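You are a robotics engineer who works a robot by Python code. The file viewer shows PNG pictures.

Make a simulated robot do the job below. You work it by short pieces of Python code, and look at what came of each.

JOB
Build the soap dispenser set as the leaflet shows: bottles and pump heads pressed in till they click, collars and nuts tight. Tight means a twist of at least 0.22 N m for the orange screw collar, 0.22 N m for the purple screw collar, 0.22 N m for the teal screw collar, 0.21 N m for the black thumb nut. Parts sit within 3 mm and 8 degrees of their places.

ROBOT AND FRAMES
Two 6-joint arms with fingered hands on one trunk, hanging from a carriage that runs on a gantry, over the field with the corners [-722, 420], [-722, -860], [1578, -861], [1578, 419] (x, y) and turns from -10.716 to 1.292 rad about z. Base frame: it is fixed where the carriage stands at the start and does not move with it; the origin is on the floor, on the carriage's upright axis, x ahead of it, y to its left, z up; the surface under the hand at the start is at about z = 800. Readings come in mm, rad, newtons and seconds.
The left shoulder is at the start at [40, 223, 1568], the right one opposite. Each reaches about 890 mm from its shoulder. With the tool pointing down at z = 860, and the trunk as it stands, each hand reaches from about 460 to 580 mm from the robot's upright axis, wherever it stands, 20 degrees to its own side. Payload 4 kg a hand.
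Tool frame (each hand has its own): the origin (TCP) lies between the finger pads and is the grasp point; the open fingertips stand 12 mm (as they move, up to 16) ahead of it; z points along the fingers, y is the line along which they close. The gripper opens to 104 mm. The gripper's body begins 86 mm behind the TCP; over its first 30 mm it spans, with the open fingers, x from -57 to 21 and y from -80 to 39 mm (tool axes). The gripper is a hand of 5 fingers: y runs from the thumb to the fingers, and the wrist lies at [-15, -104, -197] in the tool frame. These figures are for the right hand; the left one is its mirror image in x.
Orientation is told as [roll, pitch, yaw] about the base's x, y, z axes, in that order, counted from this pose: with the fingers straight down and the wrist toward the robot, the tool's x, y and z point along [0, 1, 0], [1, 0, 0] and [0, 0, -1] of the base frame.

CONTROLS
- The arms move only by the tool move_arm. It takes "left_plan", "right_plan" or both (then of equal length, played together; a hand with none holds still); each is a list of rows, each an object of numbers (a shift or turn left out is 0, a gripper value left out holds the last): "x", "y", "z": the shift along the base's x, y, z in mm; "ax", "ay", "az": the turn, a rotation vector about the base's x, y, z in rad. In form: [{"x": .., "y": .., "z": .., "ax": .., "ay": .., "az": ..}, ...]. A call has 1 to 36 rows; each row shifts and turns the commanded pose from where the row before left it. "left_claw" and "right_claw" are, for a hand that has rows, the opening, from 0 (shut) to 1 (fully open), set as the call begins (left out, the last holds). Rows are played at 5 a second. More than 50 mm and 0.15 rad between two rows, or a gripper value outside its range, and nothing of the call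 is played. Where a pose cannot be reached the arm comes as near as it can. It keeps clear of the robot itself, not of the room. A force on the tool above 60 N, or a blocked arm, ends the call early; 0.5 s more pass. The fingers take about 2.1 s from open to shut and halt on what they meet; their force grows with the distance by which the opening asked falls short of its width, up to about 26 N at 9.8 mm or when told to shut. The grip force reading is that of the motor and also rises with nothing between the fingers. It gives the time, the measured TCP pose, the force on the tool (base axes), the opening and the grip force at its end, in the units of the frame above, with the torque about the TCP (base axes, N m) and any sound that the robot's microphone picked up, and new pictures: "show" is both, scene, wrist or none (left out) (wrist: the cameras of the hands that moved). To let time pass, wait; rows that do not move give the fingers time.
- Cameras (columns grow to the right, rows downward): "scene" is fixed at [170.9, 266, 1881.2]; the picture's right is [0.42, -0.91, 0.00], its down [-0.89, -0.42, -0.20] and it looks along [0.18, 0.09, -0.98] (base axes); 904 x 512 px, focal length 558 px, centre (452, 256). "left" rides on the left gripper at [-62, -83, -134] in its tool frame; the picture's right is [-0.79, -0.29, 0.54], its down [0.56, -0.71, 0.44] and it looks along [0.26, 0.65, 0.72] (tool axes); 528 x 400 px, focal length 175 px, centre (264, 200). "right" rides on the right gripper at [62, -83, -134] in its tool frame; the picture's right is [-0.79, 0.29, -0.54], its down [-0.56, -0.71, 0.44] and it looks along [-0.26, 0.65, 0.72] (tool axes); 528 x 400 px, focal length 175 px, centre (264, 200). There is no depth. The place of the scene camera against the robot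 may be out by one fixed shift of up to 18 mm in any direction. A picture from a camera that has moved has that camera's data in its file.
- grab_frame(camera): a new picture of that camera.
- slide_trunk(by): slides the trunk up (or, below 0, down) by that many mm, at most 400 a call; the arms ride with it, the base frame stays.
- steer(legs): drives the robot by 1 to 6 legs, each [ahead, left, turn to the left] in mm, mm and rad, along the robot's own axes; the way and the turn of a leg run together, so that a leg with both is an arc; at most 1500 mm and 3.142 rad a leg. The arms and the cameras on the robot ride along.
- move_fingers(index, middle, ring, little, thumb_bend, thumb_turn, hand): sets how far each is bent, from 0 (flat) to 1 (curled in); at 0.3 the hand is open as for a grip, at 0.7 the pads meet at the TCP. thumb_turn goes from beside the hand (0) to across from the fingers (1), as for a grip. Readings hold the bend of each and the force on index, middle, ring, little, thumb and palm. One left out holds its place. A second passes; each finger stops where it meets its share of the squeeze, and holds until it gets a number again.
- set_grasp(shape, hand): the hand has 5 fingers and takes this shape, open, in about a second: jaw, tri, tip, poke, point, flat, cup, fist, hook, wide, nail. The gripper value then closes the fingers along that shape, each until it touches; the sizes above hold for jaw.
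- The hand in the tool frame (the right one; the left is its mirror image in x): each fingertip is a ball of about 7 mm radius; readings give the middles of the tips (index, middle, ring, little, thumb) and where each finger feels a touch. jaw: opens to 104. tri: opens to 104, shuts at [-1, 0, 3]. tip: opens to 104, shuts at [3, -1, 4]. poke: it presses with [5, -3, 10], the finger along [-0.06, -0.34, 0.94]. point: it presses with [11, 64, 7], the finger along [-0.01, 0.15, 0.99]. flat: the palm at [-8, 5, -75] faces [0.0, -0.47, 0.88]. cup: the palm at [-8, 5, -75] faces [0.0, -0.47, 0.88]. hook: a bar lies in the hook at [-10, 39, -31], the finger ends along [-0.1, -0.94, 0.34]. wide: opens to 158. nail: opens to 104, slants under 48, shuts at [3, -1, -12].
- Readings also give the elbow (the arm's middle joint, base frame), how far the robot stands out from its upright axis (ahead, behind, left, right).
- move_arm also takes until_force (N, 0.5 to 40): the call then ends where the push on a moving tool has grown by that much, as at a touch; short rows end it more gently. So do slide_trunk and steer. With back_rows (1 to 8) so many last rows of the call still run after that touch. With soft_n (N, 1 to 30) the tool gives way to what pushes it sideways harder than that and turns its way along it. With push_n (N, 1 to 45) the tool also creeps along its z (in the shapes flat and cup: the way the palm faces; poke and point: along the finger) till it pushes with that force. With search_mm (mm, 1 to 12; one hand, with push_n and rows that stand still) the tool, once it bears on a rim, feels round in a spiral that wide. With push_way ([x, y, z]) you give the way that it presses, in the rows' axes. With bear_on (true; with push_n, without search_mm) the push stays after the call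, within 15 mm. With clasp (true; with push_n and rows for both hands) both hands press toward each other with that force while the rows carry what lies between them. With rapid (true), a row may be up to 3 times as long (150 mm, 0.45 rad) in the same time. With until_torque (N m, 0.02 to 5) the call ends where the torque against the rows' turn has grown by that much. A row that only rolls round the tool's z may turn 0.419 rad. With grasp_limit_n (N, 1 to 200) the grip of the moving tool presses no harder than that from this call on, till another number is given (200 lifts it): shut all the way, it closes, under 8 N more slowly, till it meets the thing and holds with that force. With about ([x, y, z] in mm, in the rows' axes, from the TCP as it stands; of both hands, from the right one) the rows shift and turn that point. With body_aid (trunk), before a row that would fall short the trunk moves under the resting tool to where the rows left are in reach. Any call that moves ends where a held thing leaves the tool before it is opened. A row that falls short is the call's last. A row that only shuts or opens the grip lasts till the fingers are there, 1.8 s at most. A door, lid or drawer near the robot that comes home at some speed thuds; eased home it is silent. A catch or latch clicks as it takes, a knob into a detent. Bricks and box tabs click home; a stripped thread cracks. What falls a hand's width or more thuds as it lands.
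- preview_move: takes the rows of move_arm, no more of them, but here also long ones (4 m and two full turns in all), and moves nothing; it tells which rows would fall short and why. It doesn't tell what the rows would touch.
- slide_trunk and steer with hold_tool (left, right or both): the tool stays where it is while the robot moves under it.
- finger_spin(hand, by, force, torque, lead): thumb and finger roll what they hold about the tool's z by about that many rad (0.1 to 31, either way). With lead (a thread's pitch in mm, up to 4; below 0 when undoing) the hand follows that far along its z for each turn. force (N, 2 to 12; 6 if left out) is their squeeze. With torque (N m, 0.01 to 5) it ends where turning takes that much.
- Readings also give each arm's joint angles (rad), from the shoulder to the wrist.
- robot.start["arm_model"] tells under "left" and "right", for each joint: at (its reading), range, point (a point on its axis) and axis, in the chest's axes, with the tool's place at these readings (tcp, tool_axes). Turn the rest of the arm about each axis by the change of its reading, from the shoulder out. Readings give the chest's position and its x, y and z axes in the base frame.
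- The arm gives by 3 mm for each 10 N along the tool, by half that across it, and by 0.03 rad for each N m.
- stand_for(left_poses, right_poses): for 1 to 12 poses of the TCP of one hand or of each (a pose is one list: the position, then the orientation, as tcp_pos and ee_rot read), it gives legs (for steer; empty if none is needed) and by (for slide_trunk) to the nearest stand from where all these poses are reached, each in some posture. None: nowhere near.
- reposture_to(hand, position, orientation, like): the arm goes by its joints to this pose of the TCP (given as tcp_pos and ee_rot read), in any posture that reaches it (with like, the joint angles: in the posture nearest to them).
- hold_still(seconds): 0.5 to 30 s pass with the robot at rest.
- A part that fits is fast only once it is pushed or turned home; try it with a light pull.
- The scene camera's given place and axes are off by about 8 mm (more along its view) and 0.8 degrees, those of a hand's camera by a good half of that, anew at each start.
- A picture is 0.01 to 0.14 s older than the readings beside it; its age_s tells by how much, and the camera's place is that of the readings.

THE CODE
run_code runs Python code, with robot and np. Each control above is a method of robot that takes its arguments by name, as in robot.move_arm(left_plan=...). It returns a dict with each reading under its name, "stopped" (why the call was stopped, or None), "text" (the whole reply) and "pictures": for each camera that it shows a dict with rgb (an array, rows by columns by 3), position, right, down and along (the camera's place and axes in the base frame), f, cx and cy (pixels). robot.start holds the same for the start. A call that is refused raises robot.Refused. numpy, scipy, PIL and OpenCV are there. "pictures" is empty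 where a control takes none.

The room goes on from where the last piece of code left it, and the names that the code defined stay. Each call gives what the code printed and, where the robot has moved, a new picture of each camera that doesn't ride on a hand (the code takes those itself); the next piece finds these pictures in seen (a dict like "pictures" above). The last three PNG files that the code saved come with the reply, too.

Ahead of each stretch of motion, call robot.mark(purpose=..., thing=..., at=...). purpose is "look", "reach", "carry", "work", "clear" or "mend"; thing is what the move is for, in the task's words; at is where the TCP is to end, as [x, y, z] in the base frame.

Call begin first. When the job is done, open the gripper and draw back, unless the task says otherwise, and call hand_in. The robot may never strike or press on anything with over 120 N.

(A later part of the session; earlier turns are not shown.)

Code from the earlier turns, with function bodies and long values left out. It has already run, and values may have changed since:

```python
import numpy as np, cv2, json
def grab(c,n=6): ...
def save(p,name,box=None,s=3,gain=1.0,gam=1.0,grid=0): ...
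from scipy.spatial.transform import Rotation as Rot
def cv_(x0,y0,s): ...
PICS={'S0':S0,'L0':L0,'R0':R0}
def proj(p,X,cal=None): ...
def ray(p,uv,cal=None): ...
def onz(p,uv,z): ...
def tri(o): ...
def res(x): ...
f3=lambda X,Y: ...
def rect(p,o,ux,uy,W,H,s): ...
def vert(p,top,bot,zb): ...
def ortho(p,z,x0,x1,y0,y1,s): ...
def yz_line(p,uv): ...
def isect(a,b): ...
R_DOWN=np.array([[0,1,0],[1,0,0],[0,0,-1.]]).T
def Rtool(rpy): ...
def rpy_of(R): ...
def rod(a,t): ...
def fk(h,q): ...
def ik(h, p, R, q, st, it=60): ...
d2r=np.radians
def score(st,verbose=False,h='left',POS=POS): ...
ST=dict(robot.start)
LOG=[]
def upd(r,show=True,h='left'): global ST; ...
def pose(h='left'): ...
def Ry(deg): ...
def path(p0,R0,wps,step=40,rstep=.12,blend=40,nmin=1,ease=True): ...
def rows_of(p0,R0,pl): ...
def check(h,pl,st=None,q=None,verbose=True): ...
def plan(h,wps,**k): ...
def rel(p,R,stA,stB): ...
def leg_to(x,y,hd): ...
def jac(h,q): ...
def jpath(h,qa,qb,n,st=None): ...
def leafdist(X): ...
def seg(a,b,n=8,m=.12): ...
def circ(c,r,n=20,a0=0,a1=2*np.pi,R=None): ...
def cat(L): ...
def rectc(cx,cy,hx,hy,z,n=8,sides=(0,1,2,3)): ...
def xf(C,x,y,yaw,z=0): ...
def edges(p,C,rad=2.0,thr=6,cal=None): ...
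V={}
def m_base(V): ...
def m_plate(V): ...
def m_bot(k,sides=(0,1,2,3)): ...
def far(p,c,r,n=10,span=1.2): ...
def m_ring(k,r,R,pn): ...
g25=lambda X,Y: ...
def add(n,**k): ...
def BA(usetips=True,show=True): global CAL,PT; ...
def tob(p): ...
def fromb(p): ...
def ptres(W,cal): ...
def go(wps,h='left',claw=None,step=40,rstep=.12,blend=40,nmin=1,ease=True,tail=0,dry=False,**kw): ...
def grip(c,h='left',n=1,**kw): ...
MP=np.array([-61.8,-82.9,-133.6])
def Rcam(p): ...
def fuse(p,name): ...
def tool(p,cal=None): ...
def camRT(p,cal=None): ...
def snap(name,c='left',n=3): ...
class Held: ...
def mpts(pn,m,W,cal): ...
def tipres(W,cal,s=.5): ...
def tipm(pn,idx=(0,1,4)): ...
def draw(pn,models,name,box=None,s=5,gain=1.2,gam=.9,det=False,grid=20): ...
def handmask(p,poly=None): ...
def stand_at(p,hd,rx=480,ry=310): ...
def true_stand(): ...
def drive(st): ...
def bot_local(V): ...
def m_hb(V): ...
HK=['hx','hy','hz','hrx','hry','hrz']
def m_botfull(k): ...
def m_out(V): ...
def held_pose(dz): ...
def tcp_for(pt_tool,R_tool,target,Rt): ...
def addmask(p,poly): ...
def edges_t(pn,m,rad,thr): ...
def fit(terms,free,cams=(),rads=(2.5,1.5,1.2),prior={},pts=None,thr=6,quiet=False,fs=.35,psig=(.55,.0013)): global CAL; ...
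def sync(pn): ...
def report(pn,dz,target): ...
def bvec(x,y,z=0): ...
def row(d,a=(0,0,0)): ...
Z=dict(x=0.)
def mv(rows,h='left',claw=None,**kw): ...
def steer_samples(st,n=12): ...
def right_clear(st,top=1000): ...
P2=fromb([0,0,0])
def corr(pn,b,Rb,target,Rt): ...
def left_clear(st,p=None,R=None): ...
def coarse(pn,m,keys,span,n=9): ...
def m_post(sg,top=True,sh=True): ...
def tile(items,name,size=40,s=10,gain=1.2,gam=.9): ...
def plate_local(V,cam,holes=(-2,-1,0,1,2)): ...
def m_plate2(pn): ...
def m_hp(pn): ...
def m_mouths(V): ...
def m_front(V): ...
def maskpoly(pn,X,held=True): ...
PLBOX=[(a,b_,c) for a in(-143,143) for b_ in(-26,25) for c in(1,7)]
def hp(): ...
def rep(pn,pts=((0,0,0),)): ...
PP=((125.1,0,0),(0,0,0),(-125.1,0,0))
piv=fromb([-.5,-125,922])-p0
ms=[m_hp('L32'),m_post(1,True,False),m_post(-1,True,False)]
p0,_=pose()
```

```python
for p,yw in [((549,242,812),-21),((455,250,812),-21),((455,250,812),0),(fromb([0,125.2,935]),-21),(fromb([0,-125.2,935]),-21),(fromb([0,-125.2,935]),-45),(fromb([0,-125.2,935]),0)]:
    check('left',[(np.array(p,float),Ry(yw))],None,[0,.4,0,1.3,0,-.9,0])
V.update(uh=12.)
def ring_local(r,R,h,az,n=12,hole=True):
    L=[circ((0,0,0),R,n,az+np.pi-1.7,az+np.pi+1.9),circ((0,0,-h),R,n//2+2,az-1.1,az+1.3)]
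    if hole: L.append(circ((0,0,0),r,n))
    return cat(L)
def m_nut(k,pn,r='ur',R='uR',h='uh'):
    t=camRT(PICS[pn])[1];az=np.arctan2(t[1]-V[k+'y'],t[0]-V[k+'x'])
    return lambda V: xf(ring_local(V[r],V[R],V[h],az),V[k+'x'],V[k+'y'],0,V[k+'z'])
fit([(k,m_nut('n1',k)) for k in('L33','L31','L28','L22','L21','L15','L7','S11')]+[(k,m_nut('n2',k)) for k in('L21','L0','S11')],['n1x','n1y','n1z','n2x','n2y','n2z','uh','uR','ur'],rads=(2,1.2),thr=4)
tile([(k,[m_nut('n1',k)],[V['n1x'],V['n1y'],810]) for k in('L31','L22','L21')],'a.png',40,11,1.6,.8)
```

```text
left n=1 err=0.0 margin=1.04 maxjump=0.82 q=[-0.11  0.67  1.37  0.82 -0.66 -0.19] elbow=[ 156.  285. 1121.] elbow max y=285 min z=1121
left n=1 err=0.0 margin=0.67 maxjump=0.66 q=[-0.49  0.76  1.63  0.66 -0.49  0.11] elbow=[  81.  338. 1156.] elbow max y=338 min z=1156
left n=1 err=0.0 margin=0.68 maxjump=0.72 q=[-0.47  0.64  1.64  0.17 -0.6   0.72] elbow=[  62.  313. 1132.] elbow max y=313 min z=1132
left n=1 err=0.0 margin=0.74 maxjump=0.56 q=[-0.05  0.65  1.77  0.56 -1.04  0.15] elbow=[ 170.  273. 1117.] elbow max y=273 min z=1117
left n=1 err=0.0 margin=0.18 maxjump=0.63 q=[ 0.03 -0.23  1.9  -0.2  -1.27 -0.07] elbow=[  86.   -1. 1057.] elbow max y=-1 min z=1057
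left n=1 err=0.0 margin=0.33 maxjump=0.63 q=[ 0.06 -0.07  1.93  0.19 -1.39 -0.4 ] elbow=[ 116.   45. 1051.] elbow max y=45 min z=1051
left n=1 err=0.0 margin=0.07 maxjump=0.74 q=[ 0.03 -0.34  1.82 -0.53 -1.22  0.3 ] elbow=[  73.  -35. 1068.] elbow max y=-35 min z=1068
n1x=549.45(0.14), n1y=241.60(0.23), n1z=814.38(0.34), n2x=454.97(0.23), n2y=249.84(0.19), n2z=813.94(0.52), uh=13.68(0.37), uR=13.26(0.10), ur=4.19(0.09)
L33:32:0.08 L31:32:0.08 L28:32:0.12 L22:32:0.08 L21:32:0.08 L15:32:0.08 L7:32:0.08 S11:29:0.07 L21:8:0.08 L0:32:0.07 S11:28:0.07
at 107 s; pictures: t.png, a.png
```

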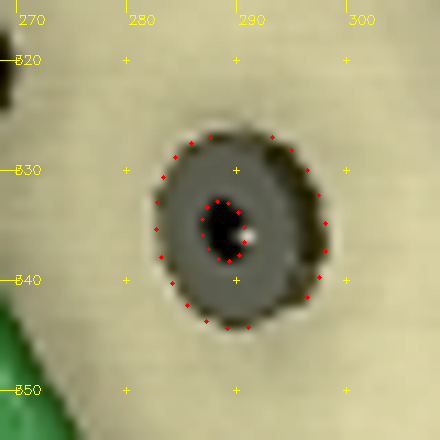

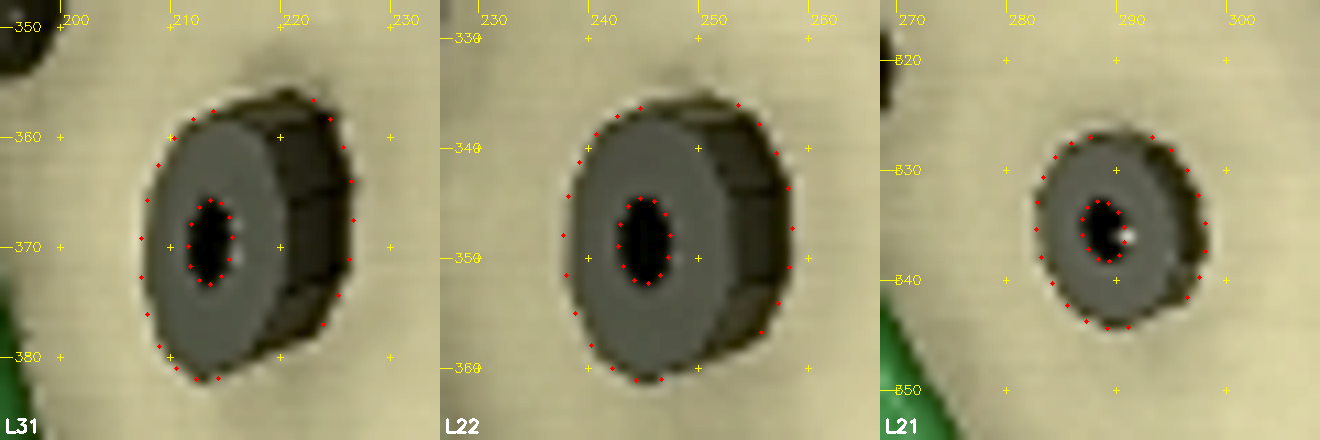

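```python
V['uh']=13.8
robot.mark(purpose='reach',thing='black thumb nut',at=[V['n1x'],V['n1y'],814])
upd(robot.set_grasp(shape='tip',hand='left'));print(ST['left_fingertips'])
sync('L33')
n1=np.array([V['n1x'],V['n1y'],0])
g=n1-Ry(-21)@[-3,-1,0]
go([((g[0]-3,g[1]-15,985),Ry(-21)),((g[0],g[1],900),None),((g[0],g[1],845),None)],step=40,blend=35,claw=0.42)
print(ST['left_fingertips'])
snap('L34')
fit([('L34',m_nut('n1','L34')),('L34',m_front)],[],('L34',),rads=(2.5,1.2),thr=5)
draw('L34',[m_nut('n1','L34'),tipm('L34',(0,4))],'a.png',(180,150,400,340),6)
```

```text
t107.6 stop=None p=[526.2  26.2 990.1] rpy=[  0.1   0.1 -20.6] F=[0.2, -0.3, 0.6] M=[-0.03, -0.03, 0.0] w=99.0 gf=0.1 ff=[0.1, 0.1, 0.0, 0.0, 0.0, 0.1]
[[-11.1, 56.5, 2.7], [10.2, -3.8, -43.5], [26.2, -6.8, -54.9], [42.2, -8.9, -62.5], [0.0, -59.1, 2.0]]
t110.2 stop=None p=[550.8 242.9 842.2] rpy=[ -0.1   0.2 -21.1] F=[-0.2, 0.7, 0.2] M=[0.01, 0.0, -0.01] w=43.2 gf=0.0 ff=[0.0, 0.0, 0.1, 0.0, 0.1, 0.0]
   left joints allow a turn about the tool's z of: [1.222, -2.793]
[[-8.1, 27.7, 3.9], [10.4, -4.0, -47.2], [26.8, -7.1, -56.0], [41.5, -9.6, -61.5], [-0.2, -29.9, 3.3]]
L34 [0.62 0.56 0.05] [ 0.   -0.01 -0.01] sd [0.17 0.14 0.27]
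L34:31:0.19 L34:39:0.15
a.png box [180, 150, 400, 340] s 6
at 110 s; pictures: scene, a.png
```

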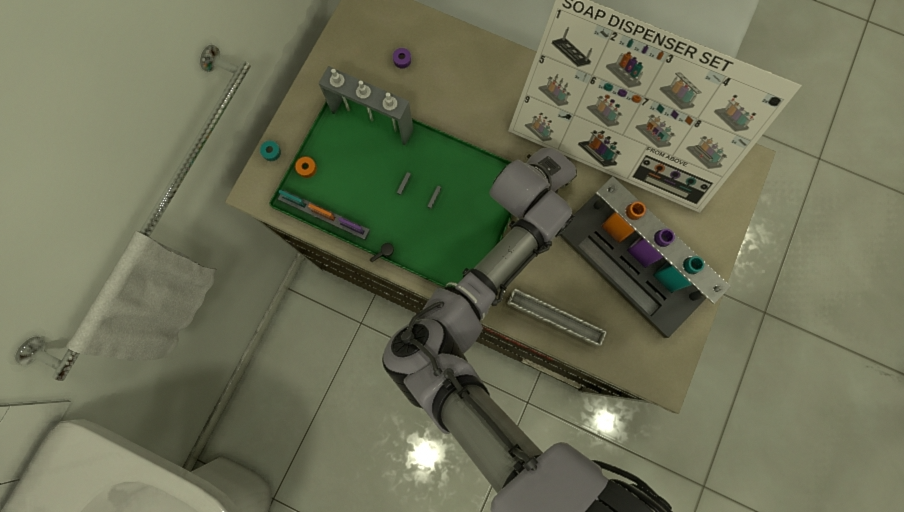

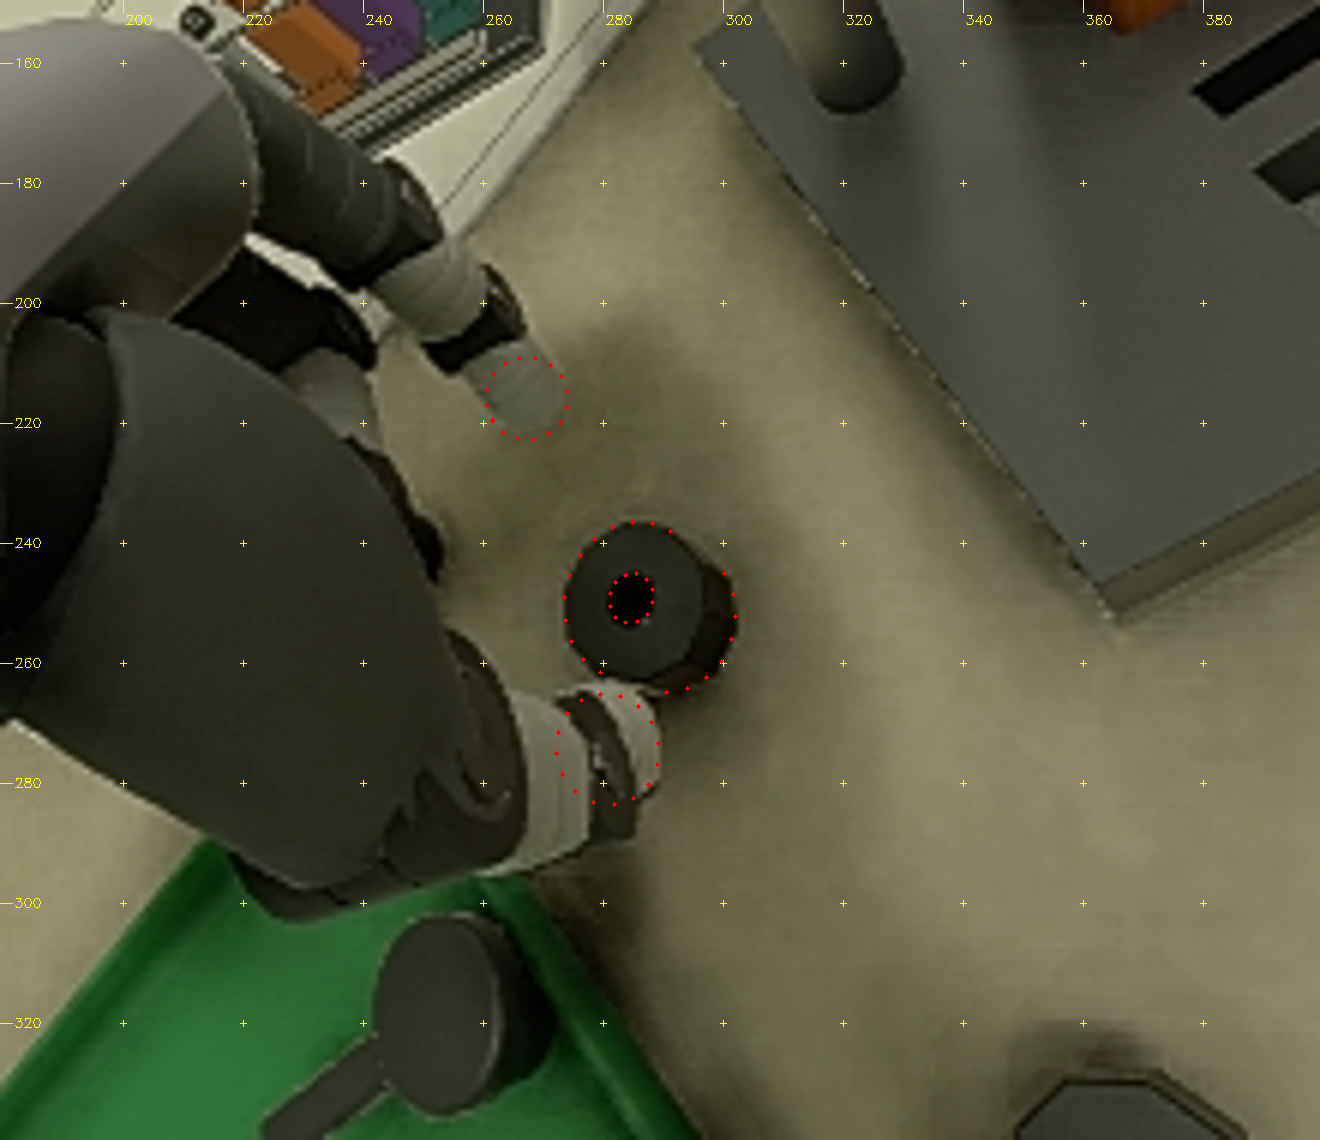

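```python
PIN=np.array([-3.7,-1,0])
def descend(pn,g,R=None,first=.4,step=8,f=3,**kw):
    sync(pn);p0,R0_=pose();g=np.array(g,float)
    return go([((g[0],g[1],p0[2]-first*(p0[2]-g[2])),R),(g,None)],step=step,blend=4,ease=False,until_force=f,**kw)
g=n1-Ry(-21)@PIN;g[2]=813.6
descend('L34',g,Ry(-21))
grip(0,n=4,grasp_limit_n=12)
N1=fromb([0,125.2,0])
robot.mark(purpose='carry',thing='black thumb nut',at=[N1[0],N1[1],950])
p0,_=pose();t1=N1-Ry(-21)@PIN
go([((p0[0],p0[1],900),None),((p0[0]+5,p0[1]-20,975),None),((t1[0],t1[1],975),None),((t1[0],t1[1],963),None)],step=35,blend=[30,25,10],tail=1)
snap('L35')
def m_hr(r='ur',R='uR',h='uh',hole=True):
    A=R_DOWN;cam=A@MP;az=np.arctan2(cam[1],cam[0])
    def f(V):
        X,T=ring_local(V[r],V[R],V[h],az,14,hole);c=np.array([0,0,-5.]);Rr=Rot.from_rotvec(d2r([V['hrx'],V['hry'],V['hrz']])).as_matrix()@A.T
        return X@Rr.T+[V['hx'],V['hy'],V['hz']],T@Rr.T
    return Held(f)
HN=m_hr()
V.update(hx=-3.7,hy=-1,hz=-.8,hrx=0,hry=0,hrz=0)
coarse('L35',HN,['hx','hy'],[2.5,2.5],11)
HK5=HK[:5]
fit([('L35',HN)],HK5,rads=(1.5,1.2),thr=4,prior=dict(hx=1.5,hy=1.5,hz=.8,hrx=3,hry=3))
fit([('L35',m_front),('L35',m_plate2('L35'))],[],('L35',),rads=(2,1.2),thr=5)
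rep('L35',((0,0,0),(0,0,13.8)))
draw('L35',[HN,m_post(1,True,False),m_plate2('L35')],'a.png',(220,180,340,300),10,det=True)
```

```text
t111.9 stop=None p=[552.6 244.  815.9] rpy=[  0.4  -0.1 -21.1] F=[-0.1, 0.3, 0.2] M=[0.02, 0.02, 0.01] w=43.2 gf=0.0 ff=[0.0, 0.0, 0.0, 0.0, 0.0, 0.0]
   left joints allow a turn about the tool's z of: [1.047, -2.618]
t114.2 stop=None p=[552.3 243.9 815.8] rpy=[  0.4  -0.1 -21.1] F=[0.9, 0.7, 0.5] M=[0.02, -0.03, 0.0] w=21.2 gf=11.5 ff=[11.3, 0.1, 0.0, 0.0, 11.3, 0.1]
   left_mean force: [0.03, -0.2, 0.05]
   left_touch: [[-5.5, 12.0, 3.5], -, -, -, [-1.4, -14.1, 3.4]]
   right_mean force: [0.04, -0.12, -0.07]
   left joints allow a turn about the tool's z of: [1.047, -2.618]
   tips [[-7.1, 16.0, 3.6], [9.5, -3.7, -56.3], [26.8, -6.3, -65.9], [41.8, -9.3, -69.1], [0.9, -18.9, 3.2]]
t116.5 stop=None p=[575.2 147.9 962.5] rpy=[  0.4  -0.1 -21.1] F=[-0.2, -0.8, -1.0] M=[0.0, 0.0, 0.0] w=21.2 gf=12.0 ff=[11.4, 0.0, 0.1, 0.0, 11.5, 0.1]
   left_touch: [[-5.6, 12.2, 4.3], -, -, -, [-2.8, -13.8, 2.4]]
   left joints allow a turn about the tool's z of: [1.745, -2.094]
coarse {'hx': np.float64(-4.7), 'hy': np.float64(-1.0)}
hx=-4.49(0.35), hy=-0.95(0.38), hz=-0.86(0.65), hrx=1.77(1.70), hry=-0.41(1.85)
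L35:33:0.28
L35 [ 0.81  1.12 -0.5 ] [0.02 0.   0.01] sd [0.15 0.16 0.23]
L35:49:0.18 L35:58:0.26
held in base axes [array([  0.07, 125.61, 963.59]), array([ -0.35, 125.62, 949.79])] rpy [0.01 1.72 0.08]
a.png box [220, 180, 340, 300] s 10
at 117 s; pictures: scene, a.png
```

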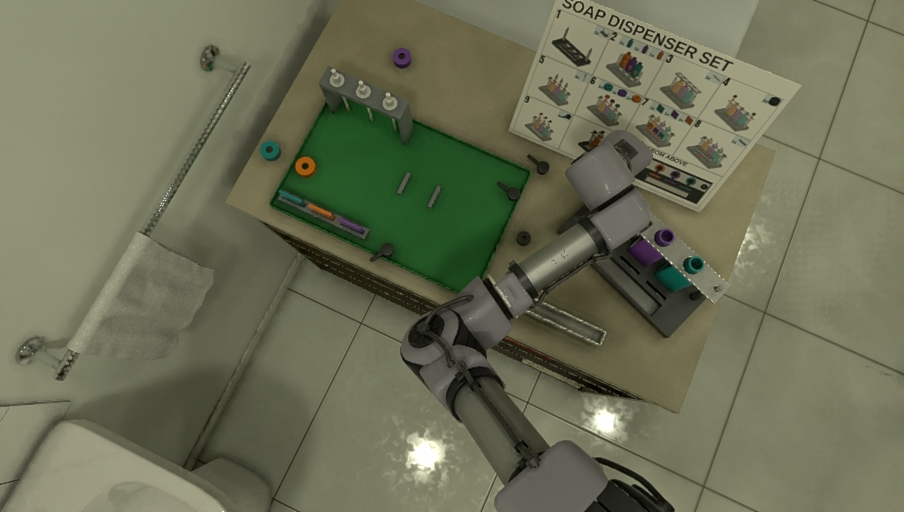

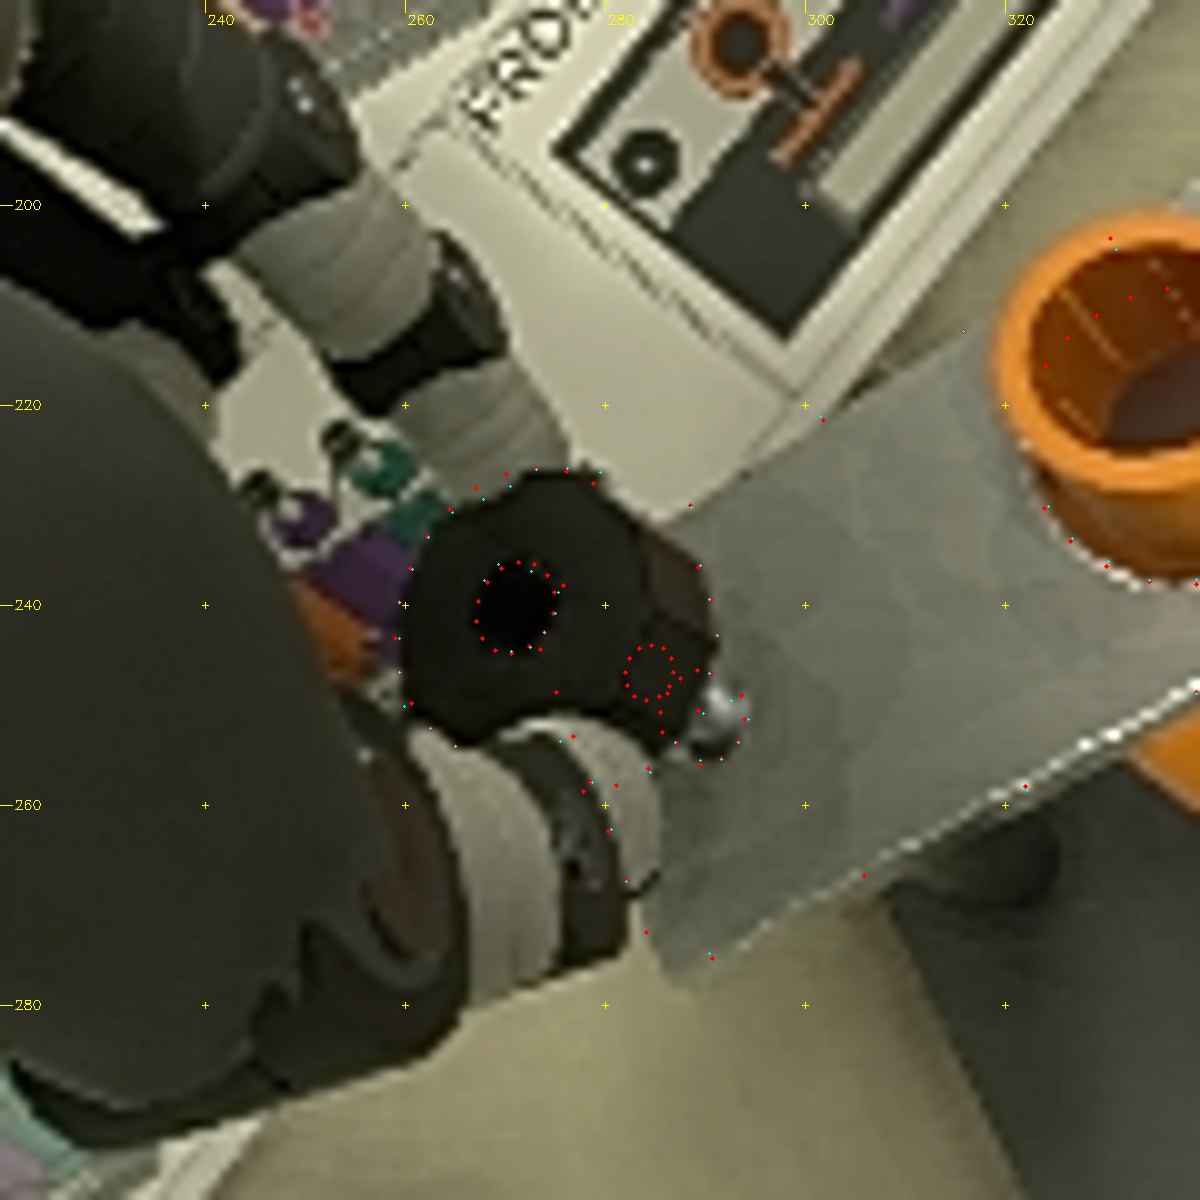

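```python
b,Rb=hp();bb=b+[0,0,13.8]
d,a=corr('L35',bb,np.eye(3),fromb([0,125.2,0]),Ry(-21));print(d,np.degrees(a))
robot.mark(purpose='work',thing='black thumb nut',at=[N1[0]+2,N1[1]+3,938])
mv([row(d+[0,0,-3],a),row((0,0,-3))]+[Z]*7,push_n=4)
print('nut bottom z',pose()[0][2]-bb[2])
snap('L36')
fit([('L36',m_front),('L36',m_plate2('L36'))],[],('L36',),rads=(2,1.2),thr=5)
fit([('L36',HN)],HK5,rads=(1.5,1.2),thr=4,prior=dict(hx=1.5,hy=1.5,hz=.8,hrx=3,hry=3))
rep('L36',((0,0,0),(0,0,13.8)))
draw('L36',[HN,m_post(1,True,False)],'a.png',(230,200,320,280),12)
```

```text
[-0.22 -0.36 -0.03] [-0.38  0.19  0.05]
t118.5 stop=None p=[574.8 148.2 945. ] rpy=[ -0.3  -0.2 -21.3] F=[-1.8, -1.4, 3.9] M=[-0.02, 0.05, -0.02] w=21.1 gf=12.4 ff=[11.6, 0.0, 0.0, 0.0, 12.0, 0.1]
   left_mean force: [-0.41, -0.08, 0.36]
   left_touch: [[-6.4, 10.9, 4.1], -, -, -, [-1.3, -14.9, 3.0]]
   right_mean force: [-0.09, -0.12, -0.08]
   left joints allow a turn about the tool's z of: [1.92, -2.269]
nut bottom z 932.0580491821466
L36 [ 0.35  0.16 -0.28] [-0.01  0.04  0.04] sd [0.14 0.14 0.21]
L36:45:0.23 L36:56:0.13
hx=-4.34(0.34), hy=-1.06(0.39), hz=-0.87(0.63), hrx=1.48(1.77), hry=-0.19(1.90)
L36:32:0.18
held in base axes [array([  0.18, 125.05, 944.77]), array([ -0.15, 124.91, 930.97])] rpy [-0.59  1.37 -0.06]
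a.png box [230, 200, 320, 280] s 12
at 119 s; pictures: scene, a.png
```

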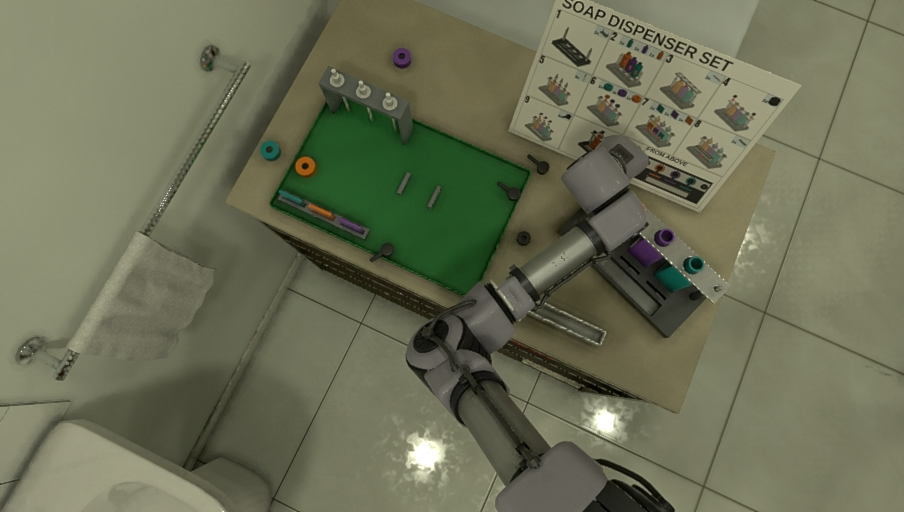

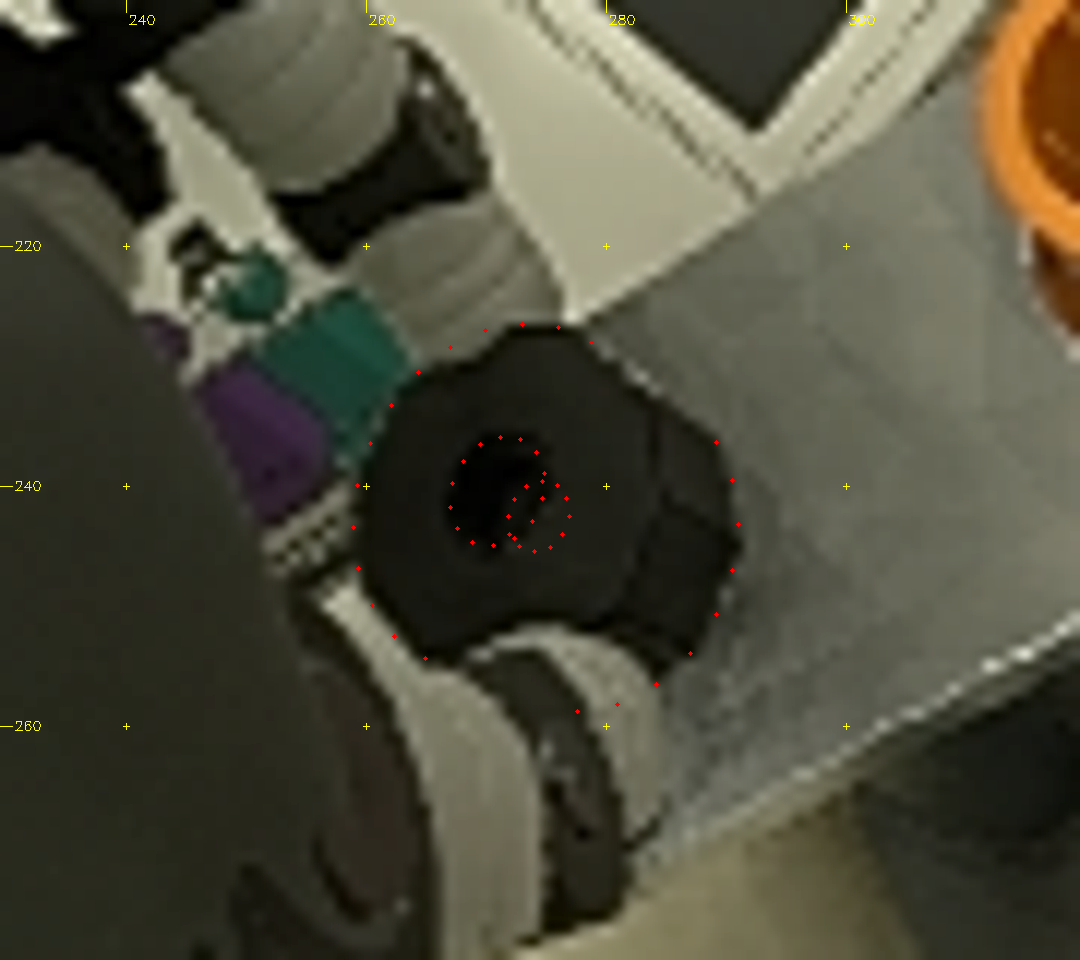

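```python
r=upd(robot.finger_spin(hand='left',by=6.3,force=6,torque=0.28,lead=2.0))
print(ST['left_fingertips'])
snap('L37')
fit([('L37',m_front),('L37',m_plate2('L37'))],[],('L37',),rads=(2,1.2),thr=5)
V['n1x'],V['n1y'],V['n1z']=fromb([0,125.2,942])
coarse('L37',m_nut('n1','L37'),['n1z'],[4],17)
fit([('L37',m_nut('n1','L37'))],['n1x','n1y','n1z'],rads=(1.5,1.2),thr=4,prior=dict(n1x=.3,n1y=.3))
print(tool(PICS['L37'])[0])
draw('L37',[m_nut('n1','L37')],'a.png',(230,200,320,280),12)
```

```text
t148.3 stop=None p=[571.  144.6 943.2] rpy=[  0.4  -0.4 -22.2] F=[-0.1, 0.2, 0.9] M=[-0.02, 0.02, 0.01] w=32.0 gf=0.1 ff=[0.0, 0.0, 0.0, 0.0, 0.1, 0.1]
   left_mean force: [-0.36, 0.14, -0.06]
   right_mean force: [-0.13, 0.15, -0.07]
   fingers rolled: 6.301
   strokes: 4
[[-6.7, 21.9, 4.0], [9.6, -4.9, -46.8], [25.9, -7.2, -56.1], [42.1, -9.2, -63.0], [0.3, -23.8, 2.6]]
L37 [ 0.76  0.2  -0.85] [-0.01 -0.02  0.01] sd [0.13 0.14 0.18]
L37:55:0.14 L37:57:0.17
coarse {'n1z': np.float64(943.0)}
n1x=572.34(0.28), n1y=144.97(0.18), n1z=943.11(0.47)
L37:28:0.32
[571.5  144.78 942.22]
a.png box [230, 200, 320, 280] s 12
at 148 s; pictures: scene, a.png
```

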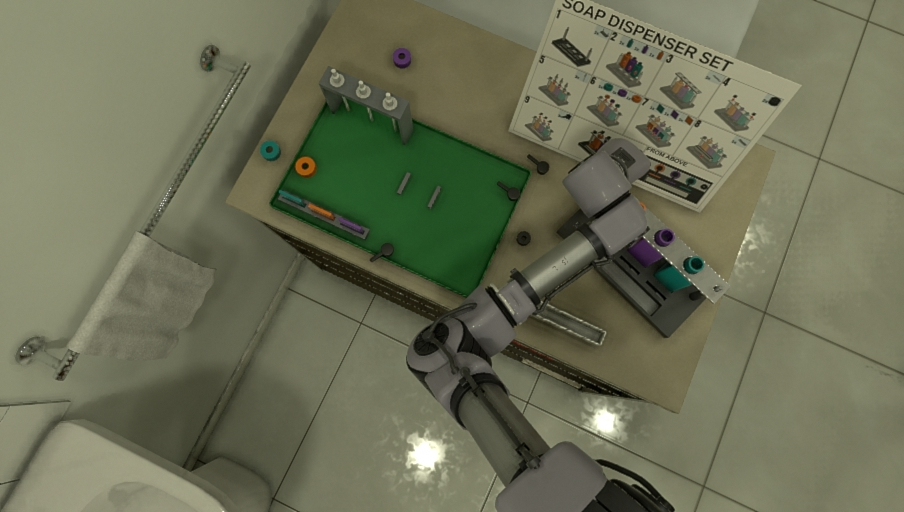

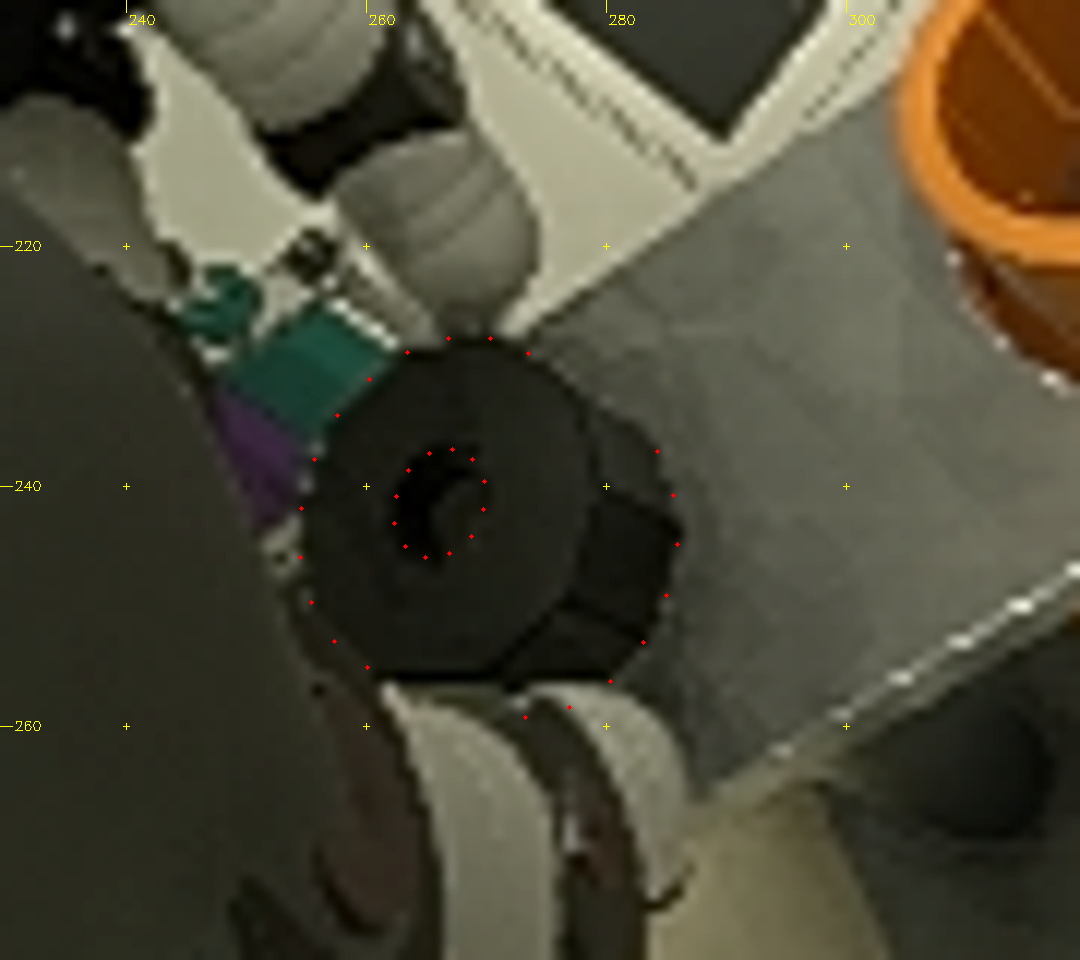

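```python
r=upd(robot.finger_spin(hand='left',by=19,force=8,torque=0.28,lead=2.0))
print(ST['left_fingertips'])
snap('L38')
fit([('L38',m_front),('L38',m_plate2('L38'))],[],('L38',),rads=(2,1.2),thr=5)
V['n1x'],V['n1y'],V['n1z']=fromb([0,125.2,940])
coarse('L38',m_nut('n1','L38'),['n1z'],[4],17)
fit([('L38',m_nut('n1','L38'))],['n1x','n1y','n1z'],rads=(1.5,1.2),thr=4,prior=dict(n1x=.3,n1y=.3))
print(tool(PICS['L38'])[0])
draw('L38',[m_nut('n1','L38'),m_front],'a.png',(200,150,450,400),5)
```

```text
t218.9 stop=None p=[570.1 143.  939.7] rpy=[   1.8   -0.1 -102.6] F=[0.3, -0.4, -0.5] M=[0.01, -0.02, 0.03] w=33.2 gf=0.0 ff=[0.0, 0.1, 0.0, 0.0, 0.1, 0.0]
   left_mean force: [-0.35, 0.77, 0.14]
   right_mean force: [-0.09, -0.02, 0.0]
   fingers rolled: 17.104
   strokes: 7
[[-6.7, 21.9, 4.0], [10.6, -4.0, -47.3], [25.9, -7.2, -56.1], [42.1, -9.2, -63.0], [0.3, -23.8, 2.6]]
L38 [ 0.46  0.9  -0.24] [ 0.02 -0.03 -0.01] sd [0.15 0.2  0.26]
L38:88:0.14 L38:78:0.13
coarse {'n1z': np.float64(941.0)}
n1x=572.38(0.22), n1y=145.05(0.28), n1z=940.22(0.49)
L38:18:0.25
[570.08 144.39 939.49]
a.png box [200, 150, 450, 400] s 5
at 219 s; pictures: scene, a.png
```

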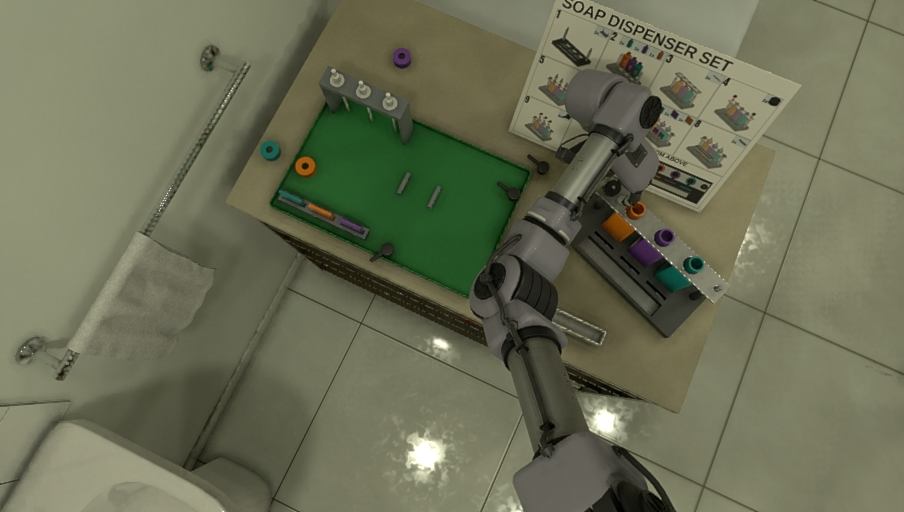

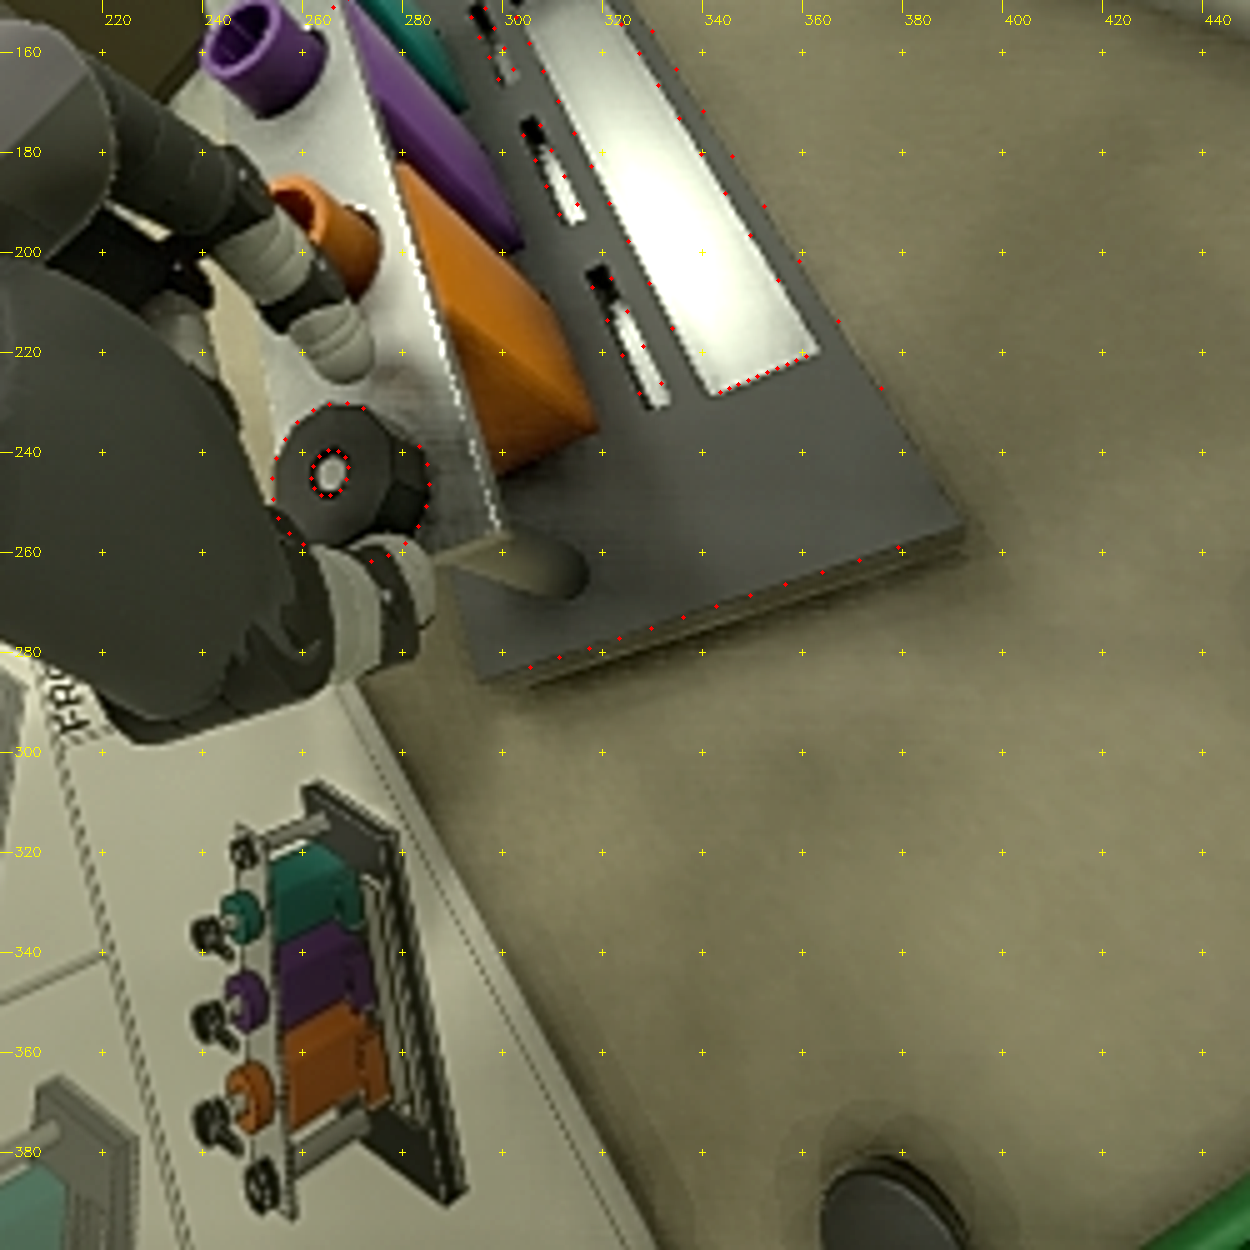

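```python
for L_ in LOG[-2:]:
    print([l for l in L_['text'].split('\n') if not l.startswith('right_')]);print([k for k in L_ if k not in robot.start])
save(PICS['L38'],'a.png',(240,215,305,275),16,1.8,.75,10)
```

```text
['time_s: 148.3', 'left_tcp_pos: [571.0, 144.6, 943.2]', 'left_ee_rot: [0.007, -0.007, -0.387]', 'left_force: [-0.1, 0.2, 0.9]', 'left_mean force: [-0.36, 0.14, -0.06]', 'left_moment: [-0.02, 0.02, 0.01]', 'left_gripper_width: 32.0', 'left_finger_force: 0.1', 'left_shape: tip', 'left_bend: [0.58, 0.93, 0.95, 0.96, 0.59, 1.0]', 'left_finger forces: [0.0, 0.0, 0.0, 0.0, 0.1, 0.1]', 'left_fingertips: [[-6.7, 21.9, 4.0], [9.6, -4.9, -46.8], [25.9, -7.2, -56.1], [42.1, -9.2, -63.0], [0.3, -23.8, 2.6]]', 'left_joint angles: [-0.059, 0.672, 0.0, 1.796, 0.578, -1.042, 0.148]', 'left_elbow: [169.9, 279.8, 1119.1]', 'trunk travel left (down, up): [-564.0, 236.0]', 'robot x, y, heading: [-40.7, -108.1, -0.376]', 'stands out: [525.0, 94.0, 521.0, 463.0]', 'chest position: [-41.8, -107.7, 1391.6]', 'chest axes: [[0.9301, -0.3673, 0.0], [0.3673, 0.9301, 0.0], [0.0, 0.0, 1.0]]', 'fingers rolled: 6.301', 'strokes: 4']
['left_mean force', 'right_mean force', 'fingers rolled', 'strokes']
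['time_s: 218.9', 'left_tcp_pos: [570.1, 143.0, 939.7]', 'left_ee_rot: [0.031, -0.002, -1.79]', 'left_force: [0.3, -0.4, -0.5]', 'left_mean force: [-0.35, 0.77, 0.14]', 'left_moment: [0.01, -0.02, 0.03]', 'left_gripper_width: 33.2', 'left_finger_force: 0.0', 'left_shape: tip', 'left_bend: [0.59, 0.93, 0.95, 0.96, 0.58, 1.0]', 'left_finger forces: [0.0, 0.1, 0.0, 0.0, 0.1, 0.0]', 'left_fingertips: [[-6.7, 21.9, 4.0], [10.6, -4.0, -47.3], [25.9, -7.2, -56.1], [42.1, -9.2, -63.0], [0.3, -23.8, 2.6]]', 'left_joint angles: [0.391, 0.674, 0.0, 1.267, 1.276, -1.684, -1.527]', 'left_elbow: [276.7, 235.7, 1154.5]', 'trunk travel left (down, up): [-564.0, 236.0]', 'robot x, y, heading: [-40.7, -108.1, -0.376]', 'stands out: [537.0, 94.0, 615.0, 463.0]', 'chest position: [-41.8, -107.7, 1391.6]', 'chest axes: [[0.9301, -0.3673, 0.0], [0.3673, 0.9301, 0.0], [0.0, 0.0, 1.0]]', 'fingers rolled: 17.104', 'strokes: 7']
['left_mean force', 'right_mean force', 'fingers rolled', 'strokes']
at 219 s; pictures: a.png
```

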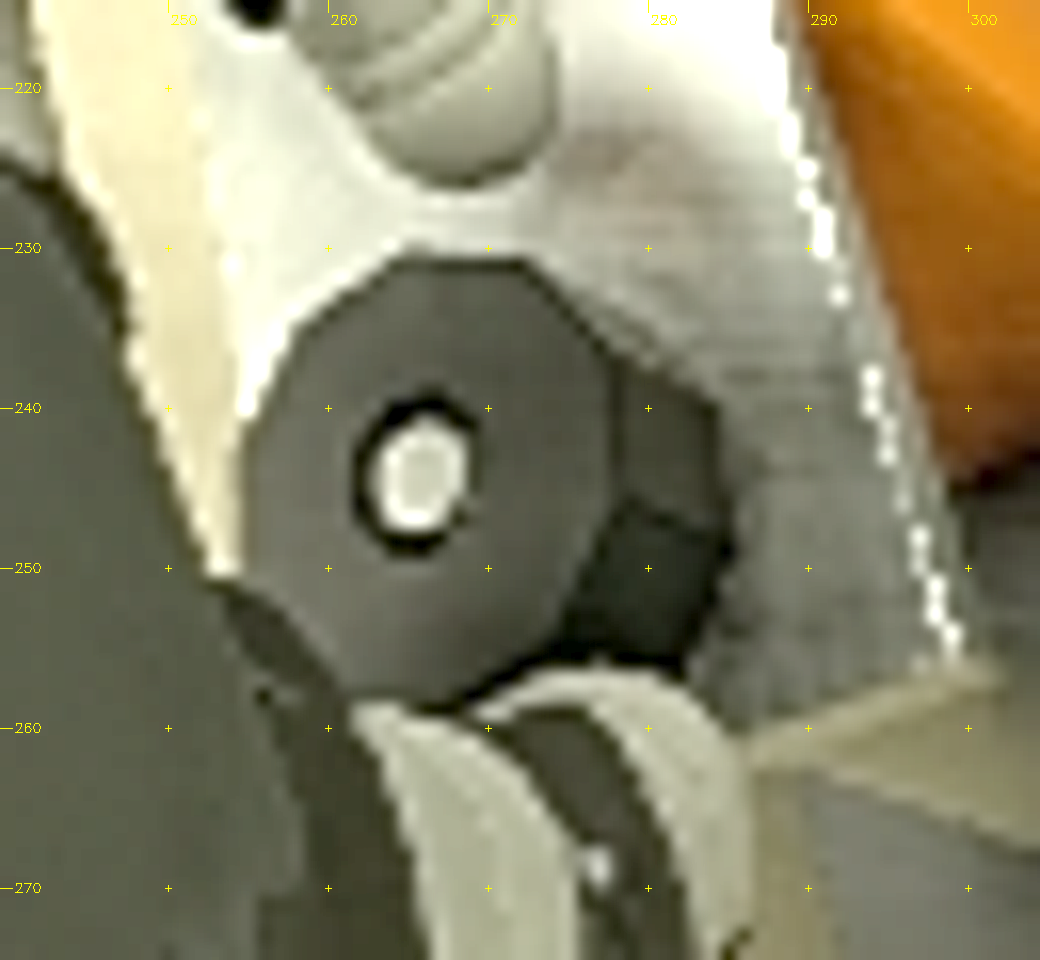

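```python
r=upd(robot.finger_spin(hand='left',by=7,force=10,torque=0.28,lead=1.25))
print(ST['left_fingertips'])
snap('L39')
save(PICS['L39'],'a.png',(200,150,450,400),4,1.4,.8)
```

```text
t261.6 stop=the grip shut on nothing p=[561.6 138.2 934.3] rpy=[-0.6 -1.4  9.9] F=[-3.8, -2.0, -1.1] M=[-0.02, 0.0, 0.01] w=0.0 gf=21.9 ff=[0.0, 0.0, 0.0, 0.1, 0.0, 0.0]
   left_mean force: [-3.1, -1.85, -0.78]
   right_mean force: [0.08, 0.05, -0.08]
   fingers rolled: 4.992
   strokes: 4
[[-4.2, -13.9, -3.7], [9.9, -3.1, -58.0], [27.3, -4.3, -64.8], [42.8, -7.9, -69.5], [5.0, 2.5, 0.5]]
at 262 s; pictures: scene, a.png
```

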